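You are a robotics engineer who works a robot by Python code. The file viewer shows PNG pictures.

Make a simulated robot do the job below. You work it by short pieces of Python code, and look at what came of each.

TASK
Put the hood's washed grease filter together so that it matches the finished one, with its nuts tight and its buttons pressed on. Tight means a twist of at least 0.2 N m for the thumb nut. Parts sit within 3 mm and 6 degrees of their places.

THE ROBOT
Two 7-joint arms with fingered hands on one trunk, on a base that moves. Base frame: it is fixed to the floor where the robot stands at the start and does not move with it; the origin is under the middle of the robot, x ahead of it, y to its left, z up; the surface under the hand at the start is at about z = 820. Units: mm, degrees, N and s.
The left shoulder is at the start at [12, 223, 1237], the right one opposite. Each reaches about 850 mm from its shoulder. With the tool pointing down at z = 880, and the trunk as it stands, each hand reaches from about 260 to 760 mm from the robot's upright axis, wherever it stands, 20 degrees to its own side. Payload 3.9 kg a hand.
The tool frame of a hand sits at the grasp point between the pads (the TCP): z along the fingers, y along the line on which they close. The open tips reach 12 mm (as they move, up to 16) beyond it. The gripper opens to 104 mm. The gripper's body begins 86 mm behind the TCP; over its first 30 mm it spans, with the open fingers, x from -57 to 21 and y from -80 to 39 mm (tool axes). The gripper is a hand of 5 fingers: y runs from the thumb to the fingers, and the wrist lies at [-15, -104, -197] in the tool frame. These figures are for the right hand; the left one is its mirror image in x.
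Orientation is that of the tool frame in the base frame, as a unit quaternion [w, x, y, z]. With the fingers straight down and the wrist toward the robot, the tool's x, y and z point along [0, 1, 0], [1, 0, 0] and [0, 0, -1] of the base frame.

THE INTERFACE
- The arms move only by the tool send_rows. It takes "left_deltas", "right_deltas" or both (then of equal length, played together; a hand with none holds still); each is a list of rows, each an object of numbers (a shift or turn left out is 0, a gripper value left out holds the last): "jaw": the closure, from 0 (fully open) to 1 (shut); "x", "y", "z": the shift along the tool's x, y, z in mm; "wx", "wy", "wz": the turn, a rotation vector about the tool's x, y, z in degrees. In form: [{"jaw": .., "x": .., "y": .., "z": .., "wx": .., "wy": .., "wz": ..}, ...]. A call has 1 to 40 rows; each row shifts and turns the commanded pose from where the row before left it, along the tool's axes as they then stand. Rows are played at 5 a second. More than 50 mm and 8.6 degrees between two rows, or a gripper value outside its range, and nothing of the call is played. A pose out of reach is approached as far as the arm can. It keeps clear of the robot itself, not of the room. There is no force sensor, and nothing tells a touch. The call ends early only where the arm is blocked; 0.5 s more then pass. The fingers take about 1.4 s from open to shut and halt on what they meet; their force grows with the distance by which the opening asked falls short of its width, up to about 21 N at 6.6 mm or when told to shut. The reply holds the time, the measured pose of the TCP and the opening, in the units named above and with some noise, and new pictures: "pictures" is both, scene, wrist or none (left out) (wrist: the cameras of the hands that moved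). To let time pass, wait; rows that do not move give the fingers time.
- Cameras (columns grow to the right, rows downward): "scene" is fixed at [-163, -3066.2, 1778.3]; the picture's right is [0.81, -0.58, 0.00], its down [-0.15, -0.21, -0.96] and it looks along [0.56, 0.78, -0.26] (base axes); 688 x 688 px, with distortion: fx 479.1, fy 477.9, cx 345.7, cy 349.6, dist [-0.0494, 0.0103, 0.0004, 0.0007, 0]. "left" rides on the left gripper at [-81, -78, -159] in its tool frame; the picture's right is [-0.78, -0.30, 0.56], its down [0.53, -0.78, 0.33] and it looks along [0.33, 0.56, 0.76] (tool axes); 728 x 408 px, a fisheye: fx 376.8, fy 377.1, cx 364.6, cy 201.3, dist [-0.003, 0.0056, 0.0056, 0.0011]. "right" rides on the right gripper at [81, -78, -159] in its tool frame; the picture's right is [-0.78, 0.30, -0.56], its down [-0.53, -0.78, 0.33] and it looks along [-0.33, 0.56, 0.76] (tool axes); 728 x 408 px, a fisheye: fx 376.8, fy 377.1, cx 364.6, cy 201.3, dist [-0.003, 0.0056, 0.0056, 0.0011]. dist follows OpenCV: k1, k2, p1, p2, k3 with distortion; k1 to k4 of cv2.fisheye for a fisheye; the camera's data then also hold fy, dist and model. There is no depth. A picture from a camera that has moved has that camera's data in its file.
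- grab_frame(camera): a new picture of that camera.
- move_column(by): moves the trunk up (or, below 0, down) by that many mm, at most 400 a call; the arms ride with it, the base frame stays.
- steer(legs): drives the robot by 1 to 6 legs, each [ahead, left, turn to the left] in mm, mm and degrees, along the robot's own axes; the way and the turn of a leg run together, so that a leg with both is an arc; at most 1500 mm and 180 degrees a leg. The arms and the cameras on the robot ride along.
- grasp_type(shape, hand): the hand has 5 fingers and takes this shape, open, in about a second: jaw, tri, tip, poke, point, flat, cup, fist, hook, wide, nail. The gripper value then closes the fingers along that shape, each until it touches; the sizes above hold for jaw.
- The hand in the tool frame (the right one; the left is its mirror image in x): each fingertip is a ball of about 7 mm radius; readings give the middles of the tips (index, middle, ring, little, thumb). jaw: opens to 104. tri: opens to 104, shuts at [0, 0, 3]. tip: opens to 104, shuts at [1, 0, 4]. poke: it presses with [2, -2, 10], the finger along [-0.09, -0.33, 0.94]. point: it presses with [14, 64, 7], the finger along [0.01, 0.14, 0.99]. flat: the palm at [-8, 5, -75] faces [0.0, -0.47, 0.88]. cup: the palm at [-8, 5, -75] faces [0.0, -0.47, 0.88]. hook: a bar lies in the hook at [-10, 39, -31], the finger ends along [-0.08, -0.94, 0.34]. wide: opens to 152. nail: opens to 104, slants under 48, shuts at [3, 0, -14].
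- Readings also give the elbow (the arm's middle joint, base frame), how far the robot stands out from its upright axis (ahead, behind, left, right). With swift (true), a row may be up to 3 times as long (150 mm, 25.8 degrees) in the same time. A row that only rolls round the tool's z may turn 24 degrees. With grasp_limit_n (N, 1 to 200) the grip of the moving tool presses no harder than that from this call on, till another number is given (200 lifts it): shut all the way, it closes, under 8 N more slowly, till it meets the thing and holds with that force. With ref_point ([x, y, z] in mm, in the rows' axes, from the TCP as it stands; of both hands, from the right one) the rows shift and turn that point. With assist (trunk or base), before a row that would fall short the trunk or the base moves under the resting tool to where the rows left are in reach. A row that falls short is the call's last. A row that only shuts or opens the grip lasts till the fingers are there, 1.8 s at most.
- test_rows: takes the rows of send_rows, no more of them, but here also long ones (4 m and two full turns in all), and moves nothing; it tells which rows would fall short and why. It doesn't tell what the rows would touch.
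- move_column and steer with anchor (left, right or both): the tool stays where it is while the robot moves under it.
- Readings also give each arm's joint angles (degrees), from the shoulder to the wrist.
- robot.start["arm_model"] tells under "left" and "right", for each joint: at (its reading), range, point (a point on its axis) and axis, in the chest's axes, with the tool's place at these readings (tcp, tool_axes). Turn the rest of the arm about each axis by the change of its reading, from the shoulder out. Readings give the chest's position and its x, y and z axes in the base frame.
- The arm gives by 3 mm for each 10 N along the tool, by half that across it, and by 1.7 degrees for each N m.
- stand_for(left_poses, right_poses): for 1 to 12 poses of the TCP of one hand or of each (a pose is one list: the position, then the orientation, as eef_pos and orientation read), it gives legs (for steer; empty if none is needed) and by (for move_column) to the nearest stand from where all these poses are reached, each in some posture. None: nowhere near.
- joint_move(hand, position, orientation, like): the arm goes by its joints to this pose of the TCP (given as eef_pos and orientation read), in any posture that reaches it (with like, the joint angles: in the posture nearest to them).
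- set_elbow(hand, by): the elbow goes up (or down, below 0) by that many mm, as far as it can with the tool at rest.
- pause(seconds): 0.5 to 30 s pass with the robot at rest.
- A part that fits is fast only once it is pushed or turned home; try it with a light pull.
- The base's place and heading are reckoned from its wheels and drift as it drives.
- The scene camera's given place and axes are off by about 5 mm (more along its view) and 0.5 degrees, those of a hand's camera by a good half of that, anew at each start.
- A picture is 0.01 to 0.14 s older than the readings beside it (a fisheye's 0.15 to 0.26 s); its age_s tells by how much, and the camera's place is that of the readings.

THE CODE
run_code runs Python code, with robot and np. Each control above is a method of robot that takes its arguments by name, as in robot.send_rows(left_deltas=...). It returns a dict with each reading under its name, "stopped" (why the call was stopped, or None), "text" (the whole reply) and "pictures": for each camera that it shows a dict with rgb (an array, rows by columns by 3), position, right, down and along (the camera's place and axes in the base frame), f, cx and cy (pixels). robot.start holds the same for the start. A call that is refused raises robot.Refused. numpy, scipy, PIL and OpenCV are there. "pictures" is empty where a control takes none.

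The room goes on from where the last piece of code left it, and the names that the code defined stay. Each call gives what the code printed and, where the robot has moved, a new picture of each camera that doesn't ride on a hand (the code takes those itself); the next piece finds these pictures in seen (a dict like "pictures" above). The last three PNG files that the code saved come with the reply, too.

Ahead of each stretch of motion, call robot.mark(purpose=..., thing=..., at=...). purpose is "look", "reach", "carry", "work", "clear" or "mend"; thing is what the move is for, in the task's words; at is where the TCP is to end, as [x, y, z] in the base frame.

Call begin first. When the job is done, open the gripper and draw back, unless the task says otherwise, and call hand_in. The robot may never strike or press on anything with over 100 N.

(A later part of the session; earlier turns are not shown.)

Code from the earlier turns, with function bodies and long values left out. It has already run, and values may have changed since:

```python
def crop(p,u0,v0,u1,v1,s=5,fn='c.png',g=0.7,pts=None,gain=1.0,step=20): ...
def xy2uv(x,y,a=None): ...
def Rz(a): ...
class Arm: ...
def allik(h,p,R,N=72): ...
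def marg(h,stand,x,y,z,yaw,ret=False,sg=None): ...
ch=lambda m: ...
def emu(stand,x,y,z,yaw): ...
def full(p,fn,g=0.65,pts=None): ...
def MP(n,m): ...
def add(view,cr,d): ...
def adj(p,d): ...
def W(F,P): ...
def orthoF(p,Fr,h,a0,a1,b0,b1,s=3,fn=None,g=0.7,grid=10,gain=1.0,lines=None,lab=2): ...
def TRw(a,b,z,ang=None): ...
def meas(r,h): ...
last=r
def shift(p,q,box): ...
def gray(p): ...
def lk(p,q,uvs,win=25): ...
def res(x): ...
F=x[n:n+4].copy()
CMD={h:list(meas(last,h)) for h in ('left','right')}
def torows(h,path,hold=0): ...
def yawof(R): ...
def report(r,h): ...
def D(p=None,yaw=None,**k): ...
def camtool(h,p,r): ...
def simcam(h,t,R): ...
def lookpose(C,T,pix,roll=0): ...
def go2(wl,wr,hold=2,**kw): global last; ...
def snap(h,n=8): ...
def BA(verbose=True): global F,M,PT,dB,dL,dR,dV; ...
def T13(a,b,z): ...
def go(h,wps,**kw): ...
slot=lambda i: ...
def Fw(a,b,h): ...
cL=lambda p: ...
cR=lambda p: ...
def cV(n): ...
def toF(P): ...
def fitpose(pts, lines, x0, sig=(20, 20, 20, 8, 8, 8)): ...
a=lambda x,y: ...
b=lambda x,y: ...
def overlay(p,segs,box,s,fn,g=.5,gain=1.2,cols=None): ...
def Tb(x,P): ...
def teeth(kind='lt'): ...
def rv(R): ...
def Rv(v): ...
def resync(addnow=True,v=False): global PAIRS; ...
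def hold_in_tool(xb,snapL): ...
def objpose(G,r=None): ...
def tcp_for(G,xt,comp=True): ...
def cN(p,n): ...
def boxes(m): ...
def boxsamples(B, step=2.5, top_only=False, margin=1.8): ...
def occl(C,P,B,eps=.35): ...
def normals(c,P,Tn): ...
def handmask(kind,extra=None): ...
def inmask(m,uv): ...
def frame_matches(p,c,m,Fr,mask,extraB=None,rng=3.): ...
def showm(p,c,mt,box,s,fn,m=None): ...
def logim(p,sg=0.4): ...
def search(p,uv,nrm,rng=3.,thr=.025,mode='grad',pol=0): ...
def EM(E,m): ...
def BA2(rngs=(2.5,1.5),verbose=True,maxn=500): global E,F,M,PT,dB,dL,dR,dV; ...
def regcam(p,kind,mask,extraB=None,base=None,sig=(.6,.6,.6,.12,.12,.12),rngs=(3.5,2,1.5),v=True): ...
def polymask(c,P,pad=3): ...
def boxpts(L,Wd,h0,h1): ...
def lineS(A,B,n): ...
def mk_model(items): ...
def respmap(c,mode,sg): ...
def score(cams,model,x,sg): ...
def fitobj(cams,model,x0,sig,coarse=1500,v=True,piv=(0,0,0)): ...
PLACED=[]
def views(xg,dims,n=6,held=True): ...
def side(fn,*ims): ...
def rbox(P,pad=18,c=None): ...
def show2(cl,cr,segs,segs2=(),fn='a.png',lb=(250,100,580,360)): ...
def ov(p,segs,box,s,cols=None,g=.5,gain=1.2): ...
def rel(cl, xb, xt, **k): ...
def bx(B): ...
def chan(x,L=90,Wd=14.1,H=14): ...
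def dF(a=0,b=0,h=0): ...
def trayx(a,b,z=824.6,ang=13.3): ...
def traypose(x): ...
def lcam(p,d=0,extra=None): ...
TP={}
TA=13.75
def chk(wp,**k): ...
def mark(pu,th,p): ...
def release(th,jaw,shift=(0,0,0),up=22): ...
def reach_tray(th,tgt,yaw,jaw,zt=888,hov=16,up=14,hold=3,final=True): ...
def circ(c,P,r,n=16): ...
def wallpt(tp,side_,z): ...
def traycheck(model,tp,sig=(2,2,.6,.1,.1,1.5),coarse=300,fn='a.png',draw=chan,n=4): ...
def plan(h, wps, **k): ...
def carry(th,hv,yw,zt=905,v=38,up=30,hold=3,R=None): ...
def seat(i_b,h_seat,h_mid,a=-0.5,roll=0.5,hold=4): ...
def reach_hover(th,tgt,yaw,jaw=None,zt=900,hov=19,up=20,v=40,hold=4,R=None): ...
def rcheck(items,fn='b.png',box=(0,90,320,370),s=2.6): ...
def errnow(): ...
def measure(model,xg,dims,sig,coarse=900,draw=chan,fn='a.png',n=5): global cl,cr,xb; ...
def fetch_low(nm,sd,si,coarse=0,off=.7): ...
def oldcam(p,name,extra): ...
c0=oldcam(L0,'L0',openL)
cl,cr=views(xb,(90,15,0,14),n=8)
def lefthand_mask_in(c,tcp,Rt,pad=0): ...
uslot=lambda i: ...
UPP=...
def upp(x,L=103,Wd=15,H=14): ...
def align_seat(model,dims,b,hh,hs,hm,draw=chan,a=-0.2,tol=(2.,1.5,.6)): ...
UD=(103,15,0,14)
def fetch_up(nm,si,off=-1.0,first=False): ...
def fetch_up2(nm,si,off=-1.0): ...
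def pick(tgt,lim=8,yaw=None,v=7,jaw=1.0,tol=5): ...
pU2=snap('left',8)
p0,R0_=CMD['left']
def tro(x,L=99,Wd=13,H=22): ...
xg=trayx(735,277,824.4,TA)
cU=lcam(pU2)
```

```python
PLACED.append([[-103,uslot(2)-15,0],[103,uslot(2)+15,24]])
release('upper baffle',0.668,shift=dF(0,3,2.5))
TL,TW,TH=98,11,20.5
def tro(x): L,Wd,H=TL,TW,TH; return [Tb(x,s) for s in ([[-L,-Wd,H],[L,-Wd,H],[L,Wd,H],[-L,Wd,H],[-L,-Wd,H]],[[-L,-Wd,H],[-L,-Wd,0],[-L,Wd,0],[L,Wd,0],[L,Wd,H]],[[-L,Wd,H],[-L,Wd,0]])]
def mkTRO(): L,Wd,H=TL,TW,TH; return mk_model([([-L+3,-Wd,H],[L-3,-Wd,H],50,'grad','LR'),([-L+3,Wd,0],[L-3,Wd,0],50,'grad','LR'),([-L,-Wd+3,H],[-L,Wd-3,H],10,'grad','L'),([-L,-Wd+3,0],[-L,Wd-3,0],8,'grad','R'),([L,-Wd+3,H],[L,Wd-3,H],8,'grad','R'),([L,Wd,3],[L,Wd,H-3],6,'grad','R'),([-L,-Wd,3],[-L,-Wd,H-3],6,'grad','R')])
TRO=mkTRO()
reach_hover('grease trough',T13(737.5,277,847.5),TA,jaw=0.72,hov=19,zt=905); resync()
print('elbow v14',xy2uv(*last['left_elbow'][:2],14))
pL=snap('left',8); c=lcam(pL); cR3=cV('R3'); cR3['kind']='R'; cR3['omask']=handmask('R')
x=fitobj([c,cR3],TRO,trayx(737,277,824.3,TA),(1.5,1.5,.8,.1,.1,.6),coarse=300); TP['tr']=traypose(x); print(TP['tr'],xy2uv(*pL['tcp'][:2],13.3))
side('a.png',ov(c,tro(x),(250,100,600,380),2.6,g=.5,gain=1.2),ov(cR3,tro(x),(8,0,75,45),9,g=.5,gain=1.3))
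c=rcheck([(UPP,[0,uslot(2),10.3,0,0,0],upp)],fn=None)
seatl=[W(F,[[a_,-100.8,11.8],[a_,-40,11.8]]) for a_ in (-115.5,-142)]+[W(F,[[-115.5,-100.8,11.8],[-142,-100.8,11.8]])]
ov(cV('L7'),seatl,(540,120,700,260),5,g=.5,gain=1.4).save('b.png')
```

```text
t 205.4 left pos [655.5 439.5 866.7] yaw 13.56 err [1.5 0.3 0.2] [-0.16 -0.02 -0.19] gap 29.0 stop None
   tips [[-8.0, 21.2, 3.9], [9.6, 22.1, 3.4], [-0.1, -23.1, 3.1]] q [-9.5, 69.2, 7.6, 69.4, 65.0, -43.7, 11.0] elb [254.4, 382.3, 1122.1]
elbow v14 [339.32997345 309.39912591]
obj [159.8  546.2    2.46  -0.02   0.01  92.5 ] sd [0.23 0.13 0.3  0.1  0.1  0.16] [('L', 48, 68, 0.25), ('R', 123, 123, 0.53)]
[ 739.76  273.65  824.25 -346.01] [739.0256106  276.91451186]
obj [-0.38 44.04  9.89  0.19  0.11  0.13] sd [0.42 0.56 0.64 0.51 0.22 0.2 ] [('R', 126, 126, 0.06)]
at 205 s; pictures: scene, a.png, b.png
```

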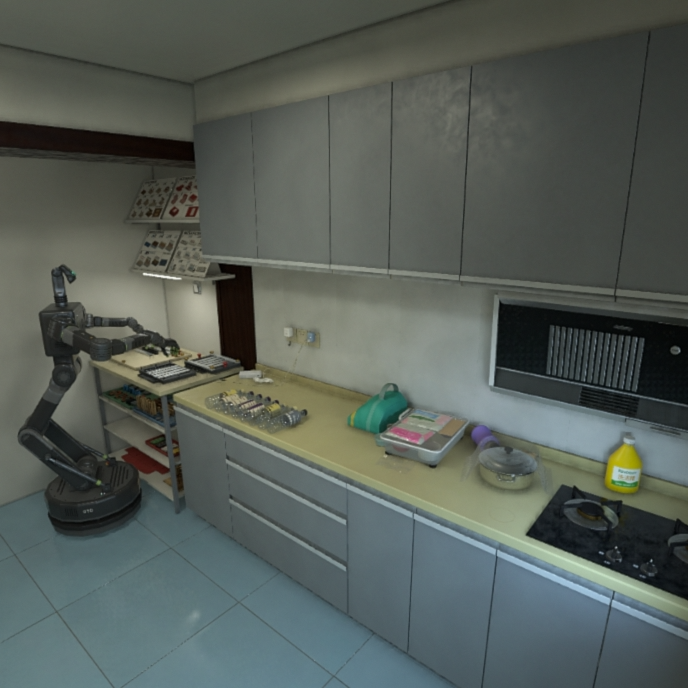

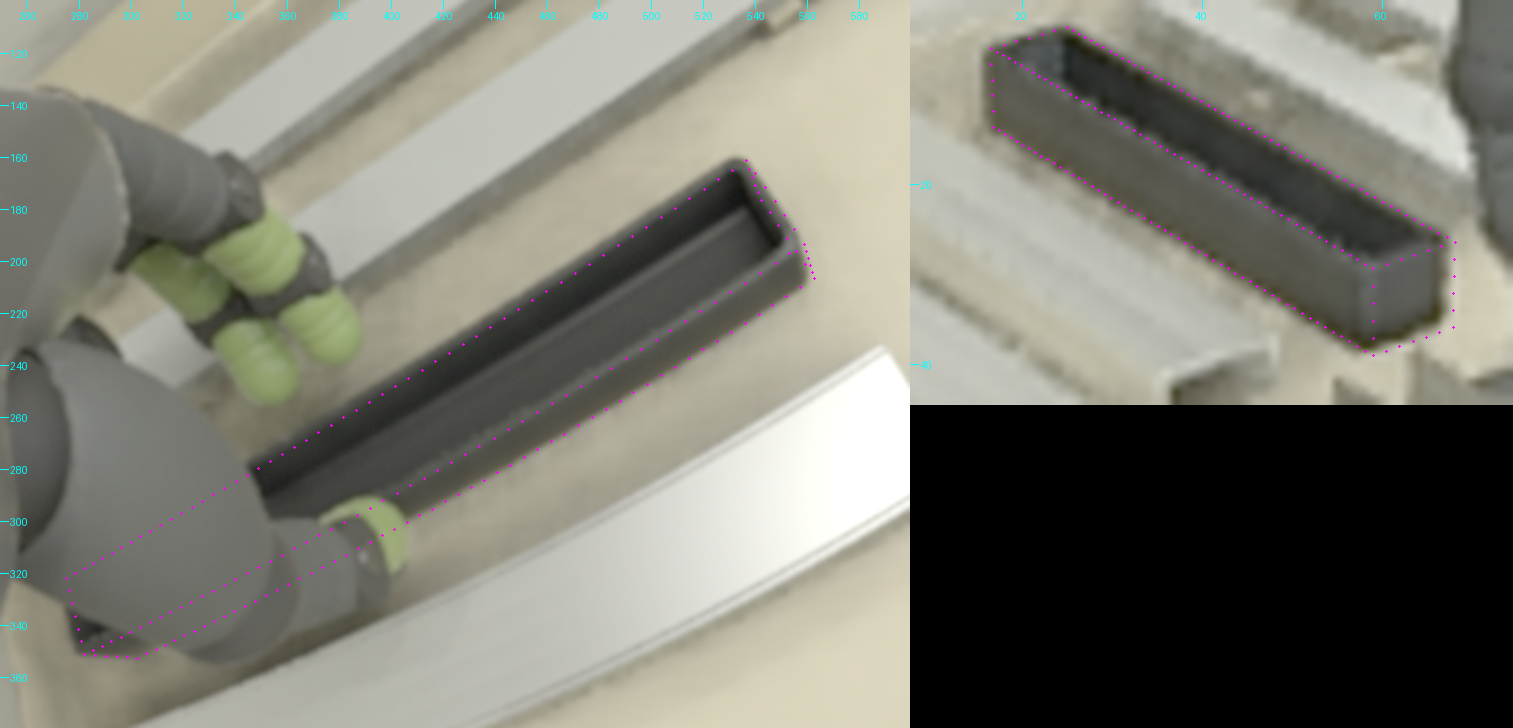

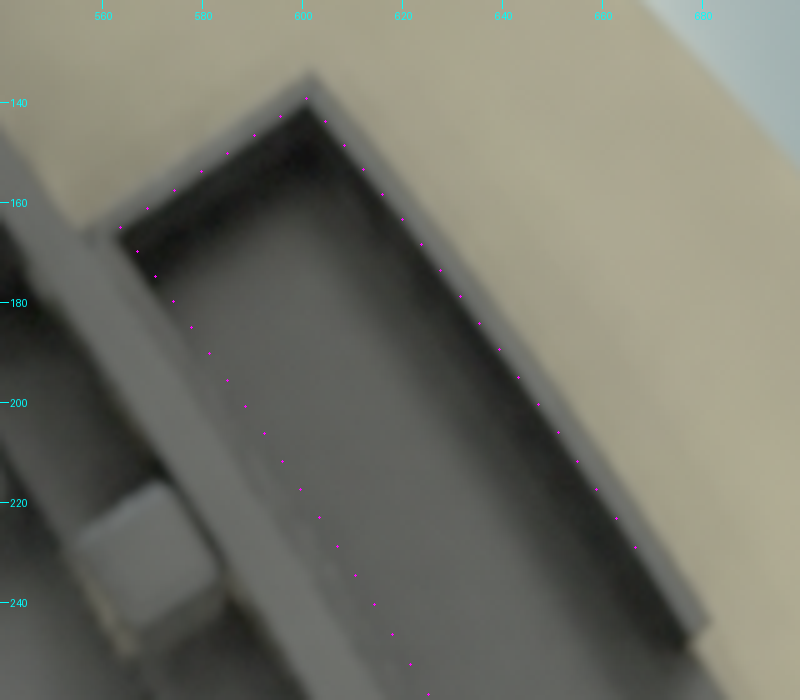

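```python
TL,TW,TH=98.2,11.5,22; TRO=mkTRO()
pick(T13(739.8,275,849.0),lim=10,yaw=14.0)
carry('grease trough',Fw(-128.6,0,52),F[3],zt=915,up=35,hold=4); resync()
xg=np.array([-128.6,0,27.5,0,0,90.])
cl,cr=views(xg,(TL,TW,0,TH),n=8); print(toF(cl['tcp']),yawof(cl['Rt'])-F[3])
side('a.png',ov(cl,tro(xg),(250,110,600,390),2.6,g=.45,gain=1.4),ov(cr,tro(xg),(0,160,170,370),3.5,g=.45,gain=1.4))
```

```text
t 206.5 left pos [657.2 437.6 848.7] yaw 13.97 err [ 1.3 -0.1 -0.3] [-0.18  0.14 -0.07] gap 29.0 stop None
   tips [[-8.0, 21.2, 3.9], [9.6, 22.1, 3.4], [-0.1, -23.1, 3.1]] q [-6.3, 67.2, 4.7, 67.3, 63.5, -42.7, 10.5] elb [259.8, 376.1, 1108.6]
t 207.8 left pos [657.3 437.5 849. ] yaw 14.06 err [ 1.4 -0.2 -0. ] [-0.18  0.14  0.02] gap 22.1 stop None
   tips [[-8.4, 19.3, 4.1], [8.6, 18.7, 3.9], [0.4, -17.7, 2.8]] q [-6.3, 67.2, 4.8, 67.3, 63.4, -42.7, 10.6] elb [259.8, 376.1, 1108.6]
t 214.5 left pos [ 482.6 -154.7  873.3] yaw 11.45 err [-0.6  1.5 -0.5] [ 0.06  0.25 -0.05] gap 22.1 stop None
   tips [[-8.4, 19.3, 4.1], [8.6, 18.7, 3.9], [0.4, -17.7, 2.8]] q [48.7, 25.1, -79.2, 117.6, 16.6, -111.3, 103.8] elb [422.8, 135.8, 1038.3]
reg L [ 0.56 -0.17 -1.91  0.17 -0.03 -0.08] n 280 med 0.45
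reg R [-0.08  0.2   0.27 -0.   -0.06  0.06] n 581 med 0.24
[-129.41177242    0.2175187    52.86807137] -0.07111478477197863
at 215 s; pictures: scene, a.png
```

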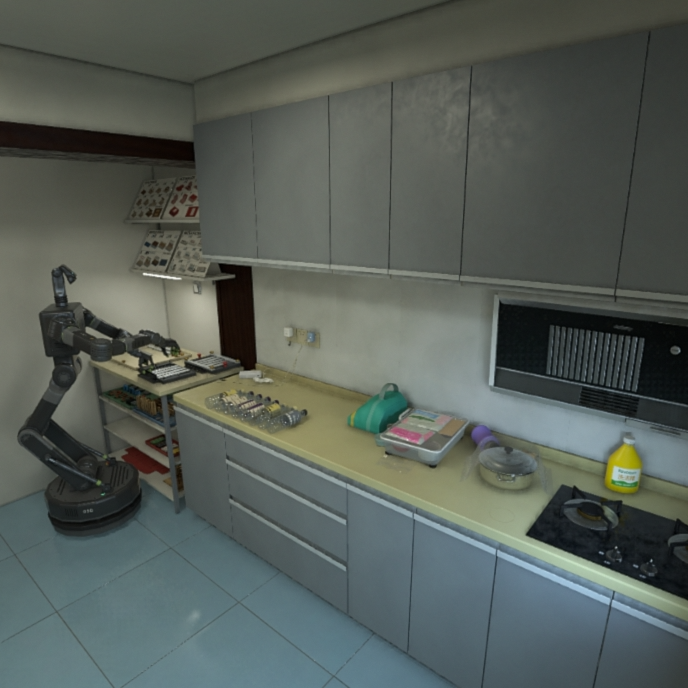

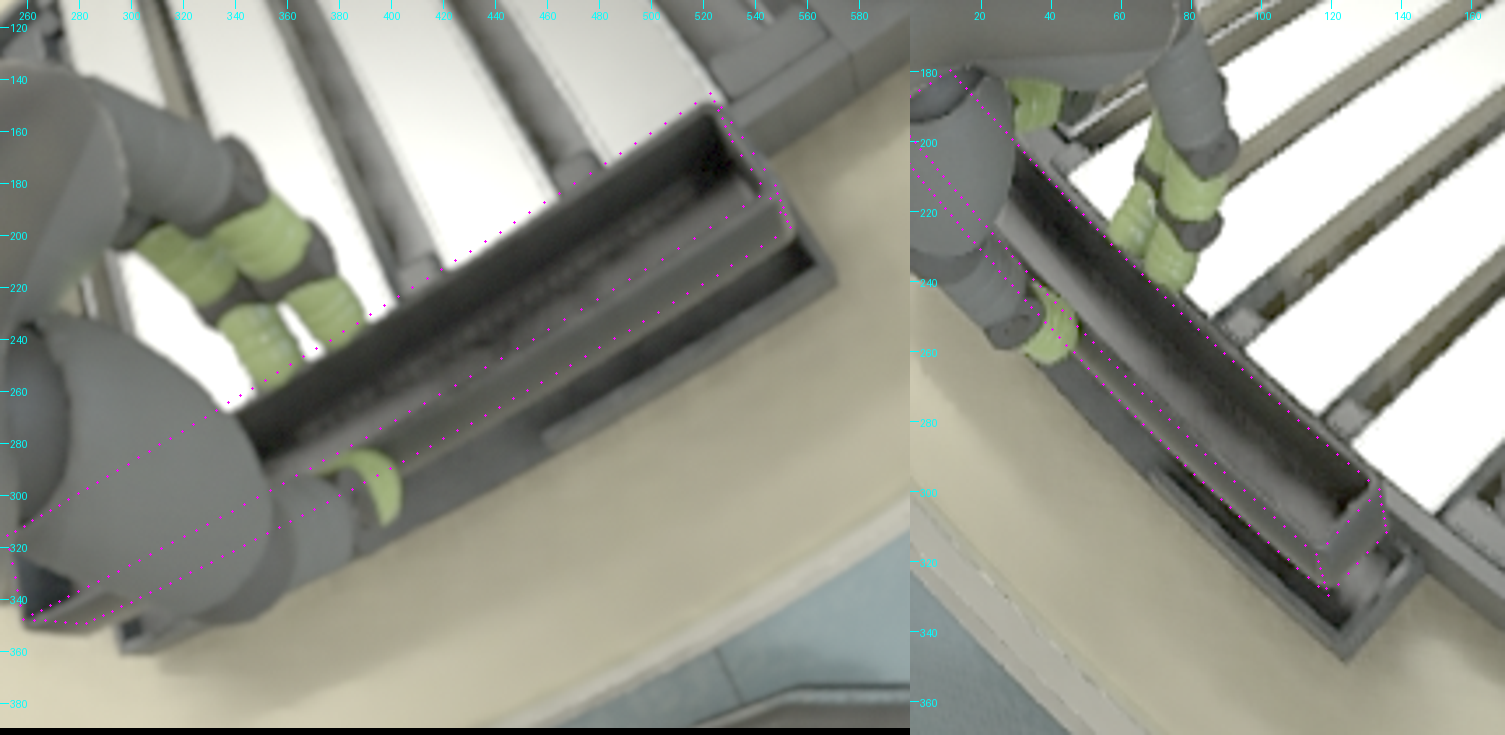

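```python
L,Wd,H=TL,TW,TH
TRO2=mk_model([([-L+3,-Wd,H],[L-3,-Wd,H],50,'grad','LR'),([-L+3,Wd,0],[L-3,Wd,0],40,'grad','L'),([-L+3,Wd,0],[-30,Wd,0],20,'grad','R'),([-L+2,-Wd+3,H],[-L+2,Wd-3,H],8,'grad','L'),([-L+2,-Wd+3,H],[-L+2,Wd-3,H],8,'grad','R'),([-L+4,-Wd+2,H],[L-4,-Wd+2,H],30,'grad','R')])
xb=fitobj([cl,cr],TRO2,xg+[-1,0,0,0,0,0],(1,1,1,2,1,1),coarse=500)
print(rv(Rv(xb[3:])@Rz(-90)))
sl=[W(F,[[-115,-100.6,11.8],[-142,-100.6,11.8],[-142,-31,11.8]]),W(F,[[-115,100.6,11.8],[-142,100.6,11.8],[-142,31,11.8]])]
cols=[(255,0,255)]*3+[(0,255,0)]*2
side('a.png',ov(cl,tro(xb)+sl,(470,130,590,260),5,cols,g=.45,gain=1.4),ov(cl,tro(xb)+sl,(245,300,345,375),4,cols,g=.45,gain=1.4),ov(cr,tro(xb)+sl,(85,265,155,355),7.2,cols,g=.45,gain=1.4))
```

```text
obj [-129.15    0.01   26.74   -0.77   -0.63   90.58] sd [0.36 0.24 0.72 0.79 0.67 0.29] [('L', 49, 50, 0.33), ('R', 53, 58, 0.51)]
[-0.08858707 -0.88595764  0.57716408]
at 215 s; pictures: a.png
```

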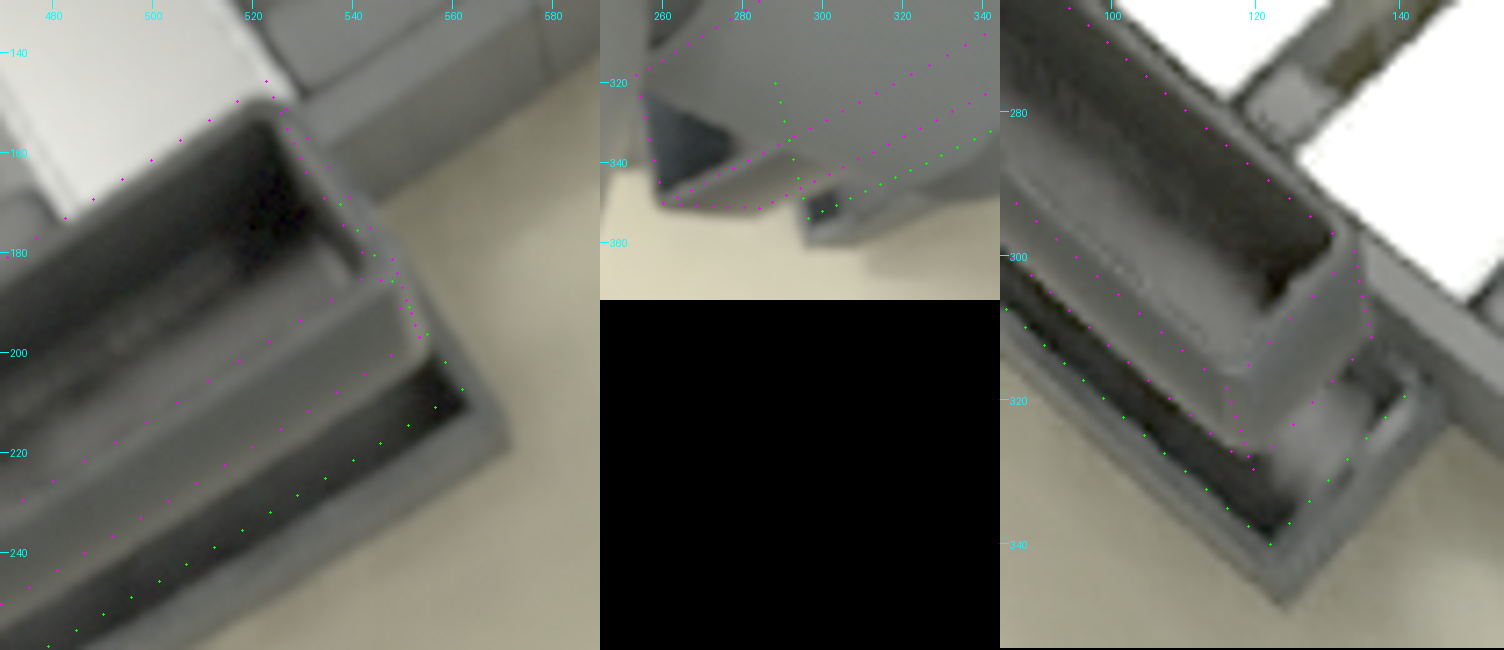

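```python
TL,TW,TH=98.6,12.1,22; L,Wd,H=TL,TW,TH
TRO2=mk_model([([-L+3,-Wd,H],[L-3,-Wd,H],50,'grad','LR'),([-L+3,Wd,0],[-35,Wd,0],25,'grad','LR'),([-L+2,-Wd+3,H],[-L+2,Wd-3,H],8,'grad','L'),([-L+2,-Wd+3,H],[-L+2,Wd-3,H],8,'grad','R'),([-L+4,-Wd+2,H],[L-4,-Wd+2,H],30,'grad','R')])
p0,R0_=CMD['left']
go('left',[dict(p=p0+dF(.5,0,-10.5),v=5)],blend=.5,hold=5)
xg=np.array([-128.5,0,16,0,0,90.])
_rg=regcam
def regcam(p,kind,mask,extraB=None,**k):
    if kind=='L' and 'sig' not in k: k.update(sig=(1.,1.,1.,.12,.12,.12),rngs=(5,3,2,1.5))
    return _rg(p,kind,mask,extraB,**k)
cl,cr=views(xg,(TL,TW-3,0,TH),n=8); print(toF(cl['tcp']),toF(cl['raw']['tcp']))
xb=fitobj([cl,cr],TRO2,xg,(1,1,1,2,1,1),coarse=500); print(rv(Rv(xb[3:])@Rz(-90)))
side('a.png',ov(cl,tro(xb)+sl,(470,130,590,260),5,cols,g=.45,gain=1.4),ov(cl,tro(xb)+sl,(245,300,345,375),4,cols,g=.45,gain=1.4),ov(cr,tro(xb)+sl,(85,265,155,355),7.2,cols,g=.45,gain=1.4))
```

```text
t 216.5 left pos [ 482.5 -154.7  863.3] yaw 11.45 err [-1.1  1.3  0.1] [ 0.05  0.25 -0.04] gap 21.3 stop None
   tips [[-8.0, 17.5, 3.9], [8.6, 18.4, 4.4], [0.4, -17.7, 2.8]] q [47.9, 25.3, -79.8, 116.6, 15.7, -109.8, 104.0] elb [417.9, 141.5, 1033.7]
reg L [-1.51 -0.91 -0.78  0.03 -0.03 -0.05] n 398 med 0.4
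reg R [-0.05  0.17  0.21 -0.01 -0.05  0.06] n 593 med 0.24
[-128.10740089    2.07911178   43.30503441] [-128.96152312    1.62937445   41.50883811]
obj [-127.46    1.52   15.08   -3.21   -1.18   90.36] sd [0.37 0.26 0.71 0.63 0.62 0.27] [('L', 52, 54, 0.36), ('R', 55, 62, 0.26)]
[-1.29216614 -2.7873745   0.38349011]
at 216 s; pictures: scene, a.png
```

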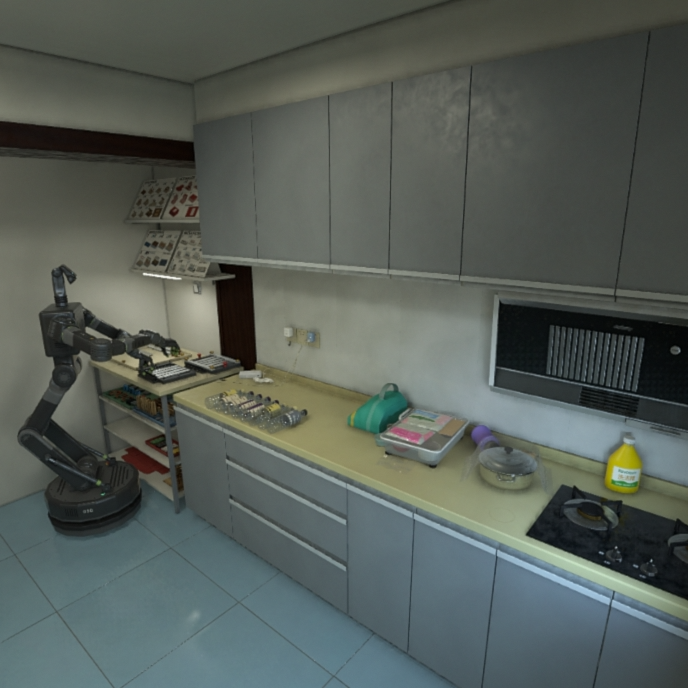

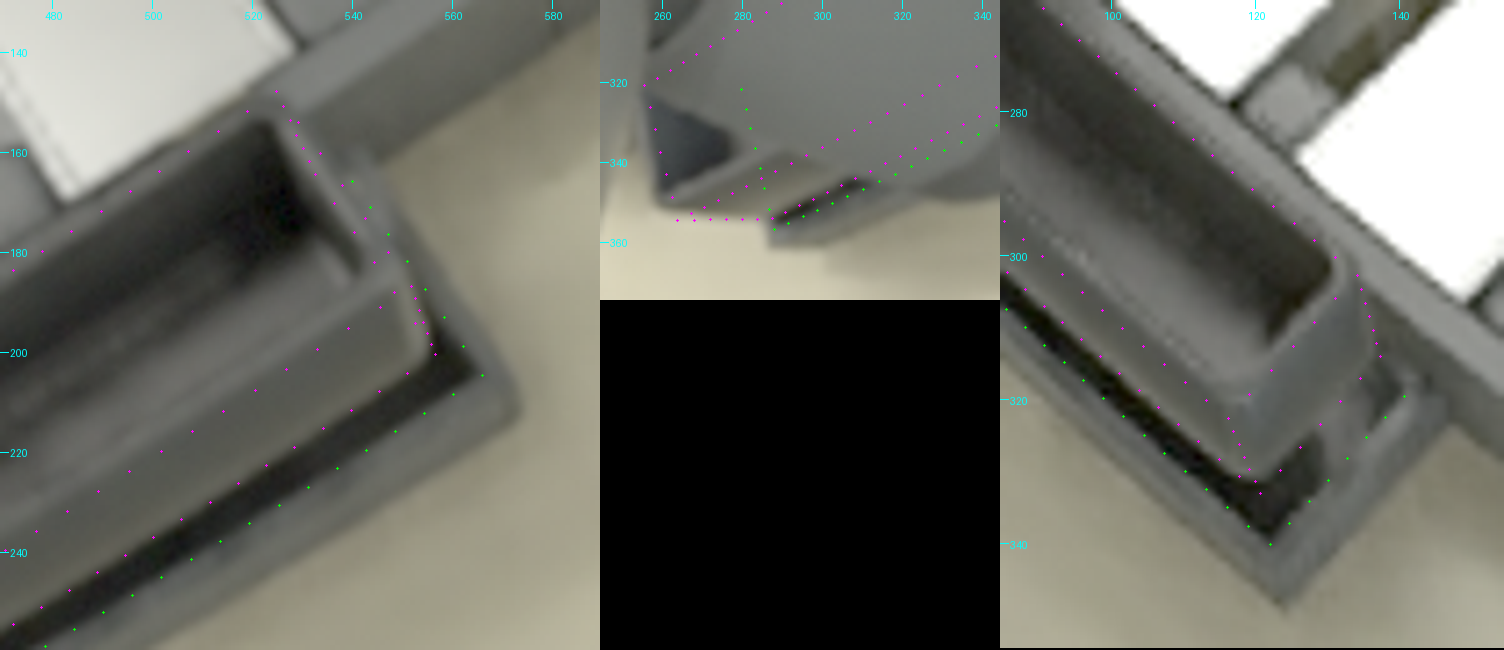

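```python
p0=CMD['left'][0].copy()
tgt=p0+dF(-0.6,-1.5,-5.0)
mark('carry','grease trough',tgt)
go('left',[D(p0+dF(-0.6,-1.5,-0.5),v=3),D(tgt,v=3)],blend=0.3,hold=5)
print(errnow(), toF(meas(last,'left')[0]))
xg=xb.copy(); xg[:3]+=[-0.6,-1.5,-5]
cl,cr=views(xg,(TL,TW,0,TH),n=6)
x2=fitobj([cl,cr],TRO2,xg,(1,1,1.5,1.5,1.5,1),coarse=300)
print('tcp img',toF(cl['tcp']))
segs=tro(x2)+sl; 
side('a.png',ov(cl,segs,(200,80,640,400),2,cols=[(255,0,255)]*len(tro(x2))+[(0,255,0)]*len(sl)),ov(cr,segs,(0,90,320,370),2.3,cols=[(255,0,255)]*len(tro(x2))+[(0,255,0)]*len(sl)))
```

```text
t 218.1 left pos [ 481.6 -155.9  857.9] yaw 11.45 err [-1.7  1.7 -0.3] [ 0.05  0.25 -0.04] gap 20.9 stop None
   tips [[-8.0, 17.5, 3.9], [8.6, 18.4, 4.4], [0.4, -17.7, 2.8]] q [47.4, 25.1, -80.1, 115.9, 15.1, -109.2, 104.1] elb [419.8, 140.2, 1031.6]
[-1.69694796  1.72679881 -0.32168458] [-130.08257157    0.63275498   36.10883811]
reg L [-0.85 -1.51 -0.11 -0.05  0.08 -0.1 ] n 386 med 0.41
reg R [-0.14  0.11  0.19 -0.02 -0.05  0.07] n 565 med 0.24
obj [-128.97    0.42    9.66   -1.35    0.44   89.43] sd [0.41 0.28 0.89 0.64 0.71 0.3 ] [('L', 54, 54, 0.15), ('R', 55, 63, 0.44)]
tcp img [-128.97012888    0.28364276   36.94926088]
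at 218 s; pictures: scene, a.png
```

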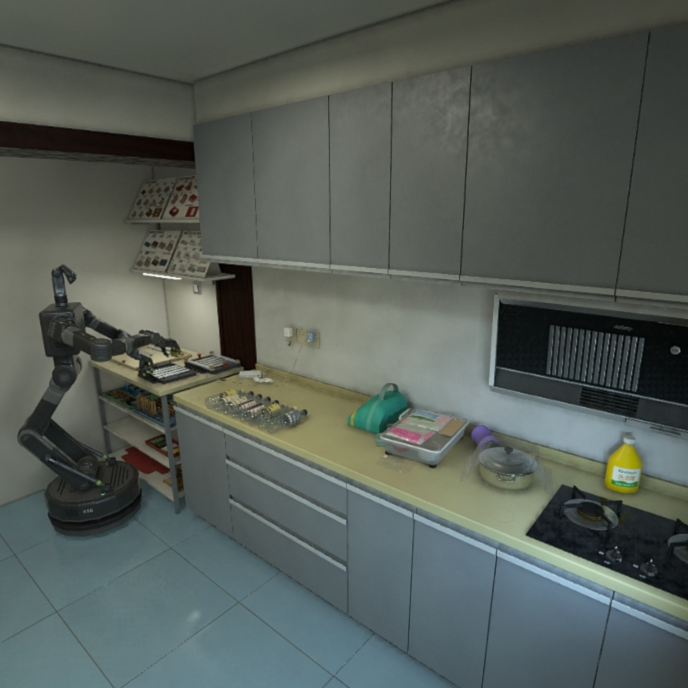

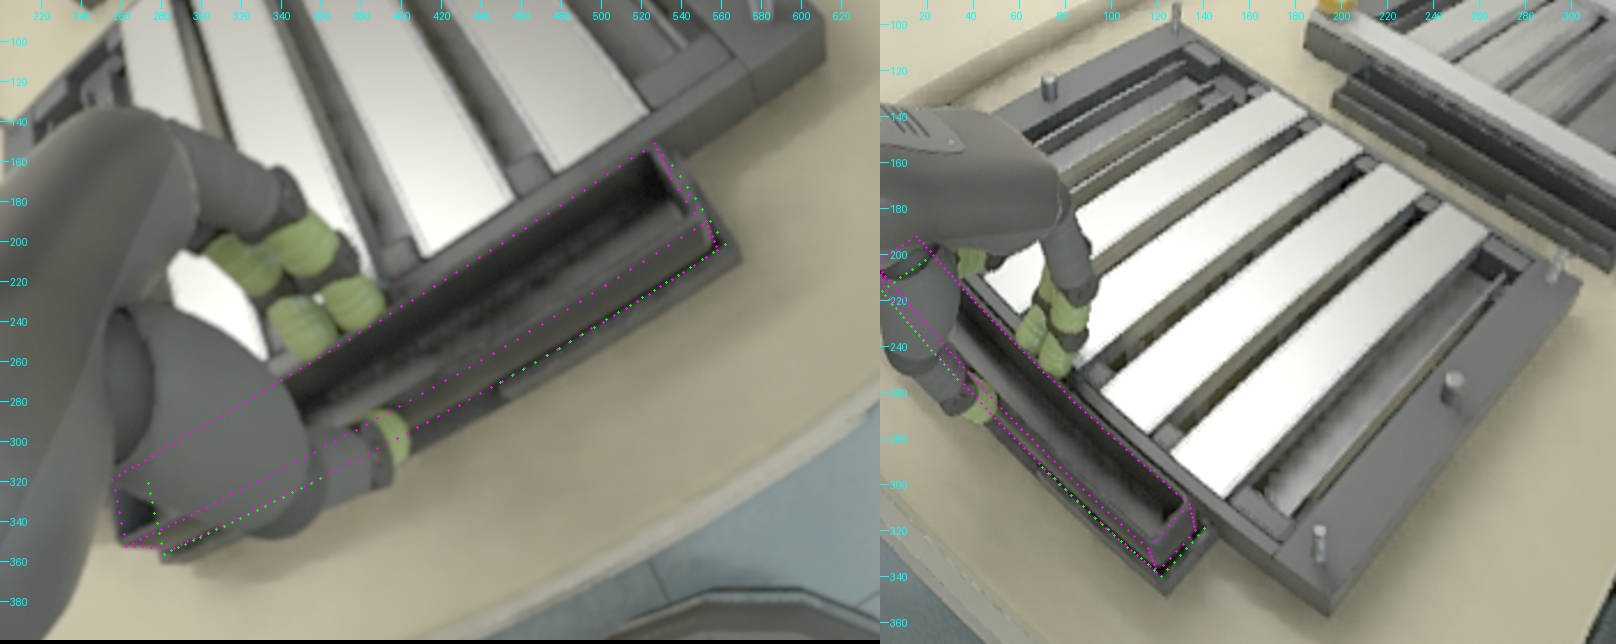

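```python
p0=CMD['left'][0].copy()
mark('clear','grease trough',p0+[0,0,22])
go('left',[D(p0+dF(0.3,0,-0.8),jaw=0.70,t=2)],blend=0,hold=4)
xg=np.array([-128.5,0,3,0,0,90.])
cl,cr=views(xg,(TL,TW,0,TH+6),n=6)
x2=fitobj([cl,cr],TRO2,xg,(1,1,3.5,1.5,1.5,1),coarse=600)
segs=tro(x2)+sl; 
side('a.png',ov(cl,segs,(200,80,640,400),2,cols=[(255,0,255)]*len(tro(x2))+[(0,255,0)]*len(sl)),ov(cr,segs,(0,90,320,370),2.3,cols=[(255,0,255)]*len(tro(x2))+[(0,255,0)]*len(sl)))
```

```text
t 220.4 left pos [ 482.7 -155.9  857.3] yaw 11.45 err [-0.9  1.7 -0.1] [ 0.05  0.25 -0.04] gap 29.8 stop None
   tips [[-9.1, 21.5, 4.0], [7.9, 22.2, 3.9], [0.3, -24.7, 2.3]] q [47.4, 25.0, -80.2, 115.7, 15.0, -109.1, 104.1] elb [419.4, 137.1, 1029.6]
reg L [-0.87 -1.83  0.51 -0.08  0.06 -0.09] n 375 med 0.43
reg R [-0.15  0.    0.24 -0.03 -0.04  0.07] n 563 med 0.24
obj [-132.37   -0.59    0.14   -1.58    0.38   89.3 ] sd [0.45 0.35 1.27 0.78 0.98 0.32] [('L', 57, 61, 0.27), ('R', 61, 65, 0.37)]
at 220 s; pictures: scene, a.png
```

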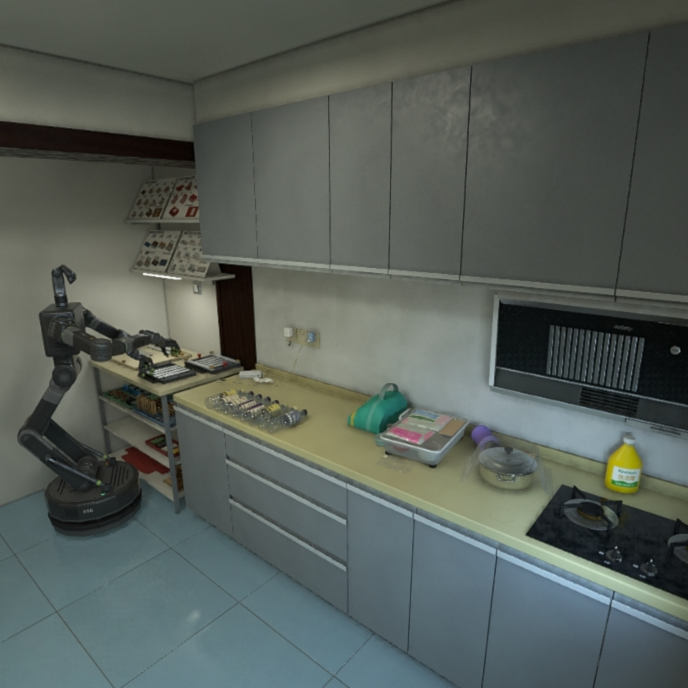

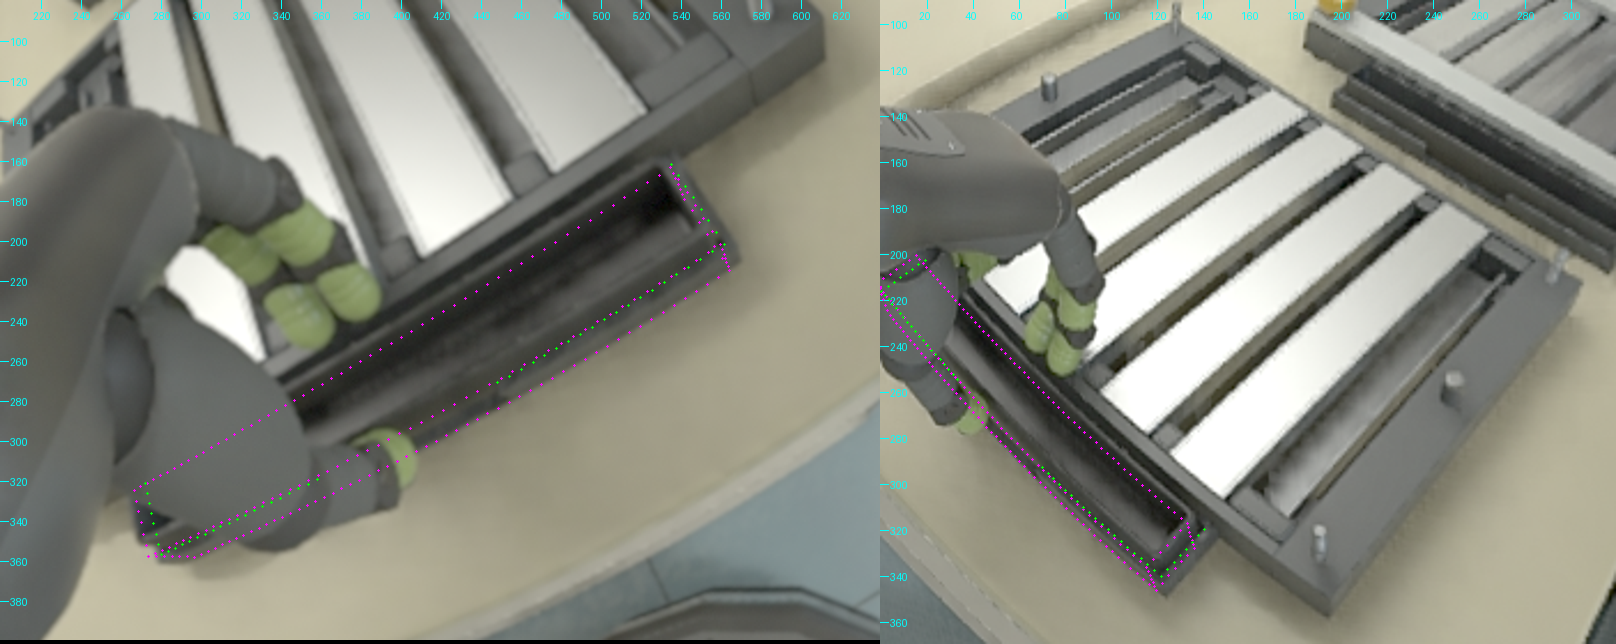

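```python
xn=np.array([-128.5,0,3,0,0,90.])
side('a.png',ov(cl,tro(xn),(480,130,590,250),6),crop(cl,480,130,590,250,6,None,.5,None,1.3))
side('b.png',ov(cr,tro(xn),(70,270,170,370),7),crop(cr,70,270,170,370,7,None,.5,None,1.3))
side('c.png',ov(cl,tro(xn),(240,290,340,380),7),crop(cl,240,290,340,380,7,None,.5,None,1.3))
```

```text
at 220 s; pictures: a.png, b.png, c.png
```

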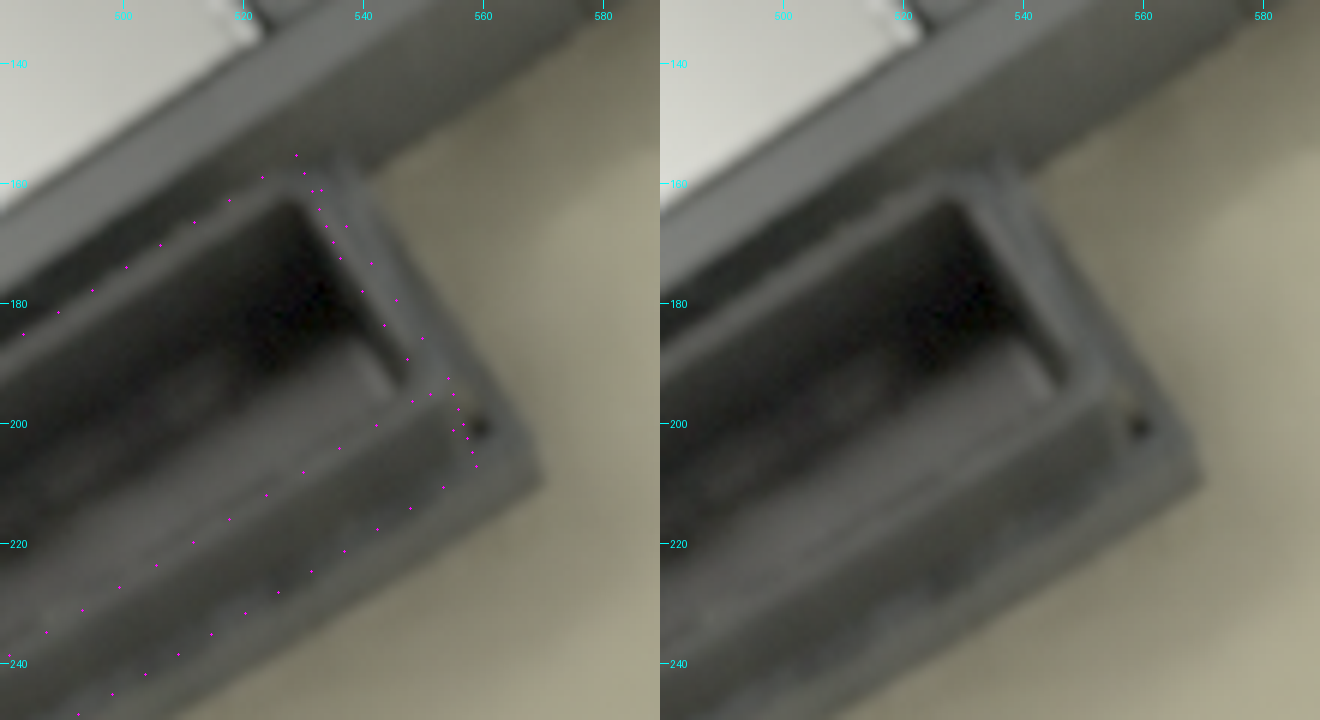

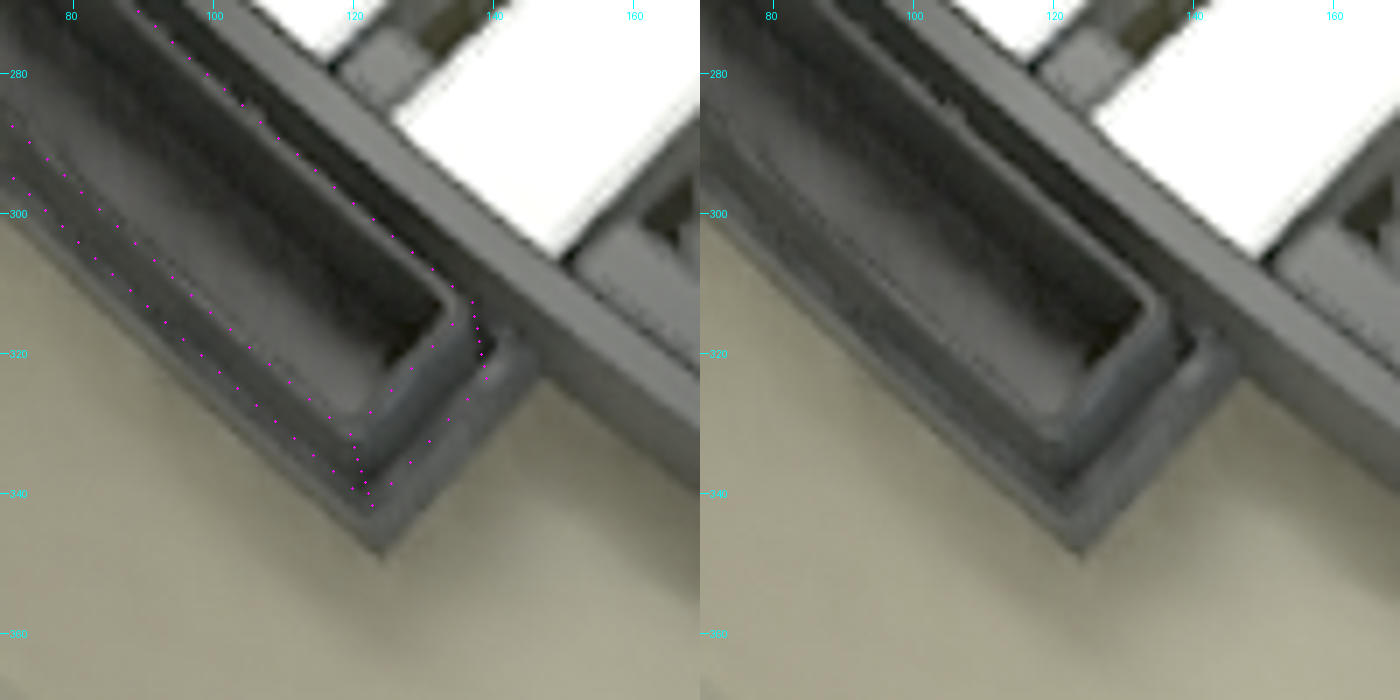

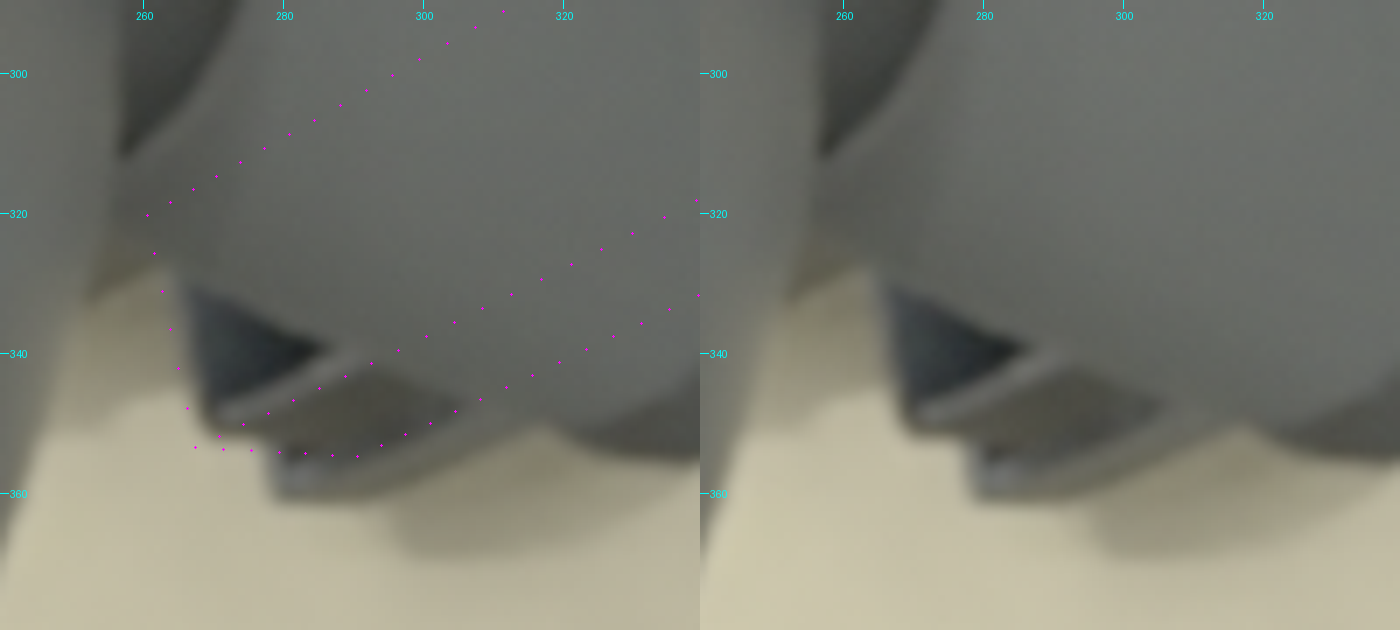

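```python
PLACED.append([[-141,-99,0],[-116,99,25]])
t=TP['u1']
reach_hover('upper baffle',T13(t[0],t[1],839.3),(t[3]+360)%360,jaw=0.66,hov=20,hold=4)
resync()
tt=traycheck(UPP,t,coarse=300,draw=upp)
pL=snap('left',6); full(pL,'b.png')
```

```text
t 226.3 left pos [608.9 430.2 860.3] yaw 13.24 err [2.3 1.3 1. ] [-0.16 -0.02 -0.29] gap 32.7 stop None
   tips [[-8.8, 24.8, 3.6], [7.9, 25.0, 4.3], [0.0, -25.1, 2.6]] q [29.6, 94.2, -69.9, 81.0, 74.3, -16.2, 37.3] elb [265.1, 395.6, 1248.7]
obj [110.73 546.58   2.05   0.     0.01  92.07] sd [0.15 0.11 0.27 0.1  0.1  0.09] [('L', 70, 76, 0.14)]
tray [ 690.73  275.57  823.85 -346.44] tcp [691.5 278.6]
at 226 s; pictures: scene, a.png, b.png
```

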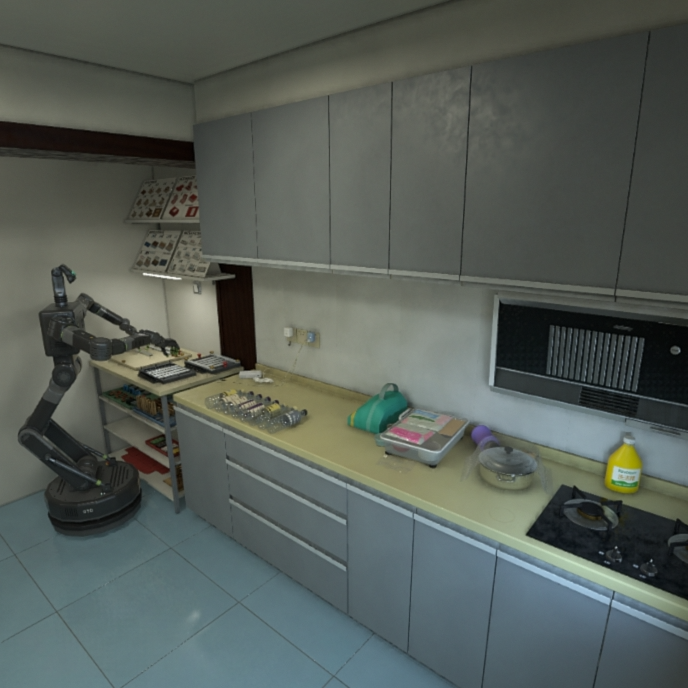

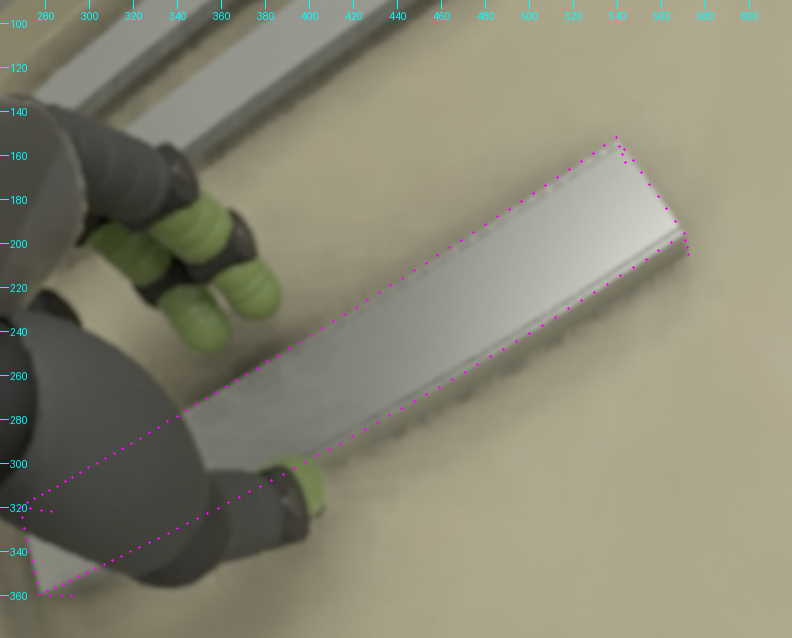

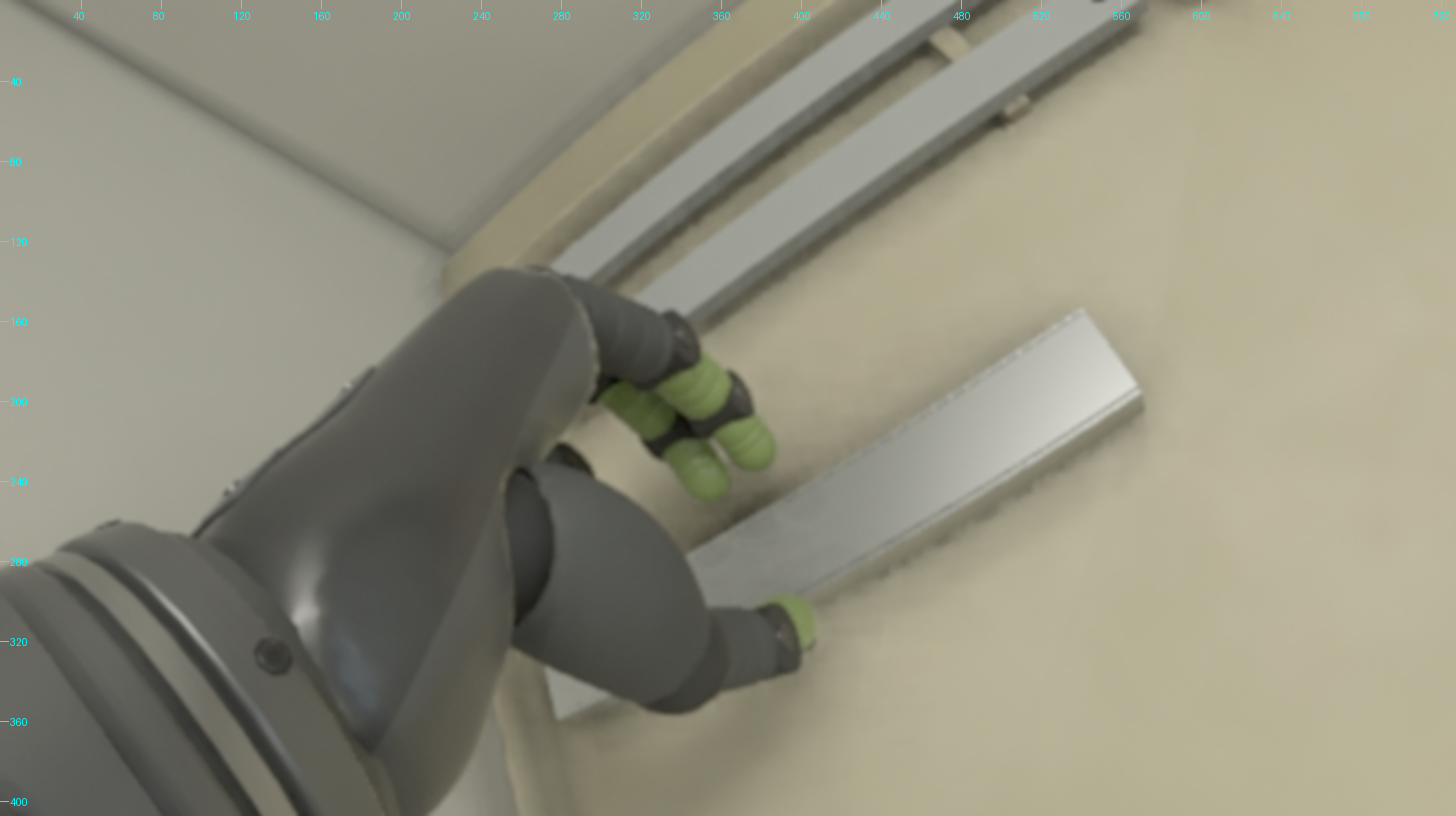

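```python
pBar1=pL
TP['u1']=tt
fetch_up2('u1',1,off=0)
print(uslot(1))
```

```text
t 227.9 left pos [609.  427.6 839.4] yaw 13.65 err [1.4 1.2 0.1] [ 0.19 -0.3  -0.09] gap 32.7 stop None
   tips [[-8.8, 24.8, 3.6], [7.9, 25.0, 4.3], [0.0, -25.1, 2.6]] q [28.9, 91.7, -70.9, 79.6, 66.3, -15.0, 45.3] elb [270.2, 396.2, 1233.0]
t 228.9 left pos [609.1 427.6 839.3] yaw 13.65 err [1.5 1.2 0. ] [ 0.19 -0.3  -0.09] gap 26.1 stop None
   tips [[-7.7, 20.8, 4.0], [8.9, 21.3, 3.9], [0.2, -19.1, 2.7]] q [28.9, 91.7, -70.9, 79.6, 66.2, -15.0, 45.2] elb [270.2, 396.2, 1233.0]
t 234.5 left pos [589.8 -44.6 863.6] yaw -78.75 err [-0.8 -0.3 -0.2] [ 0.11  0.01 -0.24] gap 25.0 stop None
   tips [[-7.7, 20.8, 4.0], [7.7, 21.4, 3.5], [0.2, -19.1, 2.7]] q [47.2, 55.2, -62.3, 96.6, 85.2, -50.9, -33.3] elb [390.7, 289.7, 1105.7]
reg L [-0.33  0.38 -0.22 -0.05 -0.06 -0.04] n 508 med 0.25
reg R [-0.64 -0.45  0.71  0.   -0.07  0.03] n 667 med 0.24
obj [ 1.42 87.65 27.29  1.85  1.85  0.14] sd [0.1  0.17 0.17 0.45 0.13 0.08] [('L', 62, 62, 0.17), ('R', 66, 73, 0.13)]
87.77581357460915
at 235 s; pictures: scene, a.png
```

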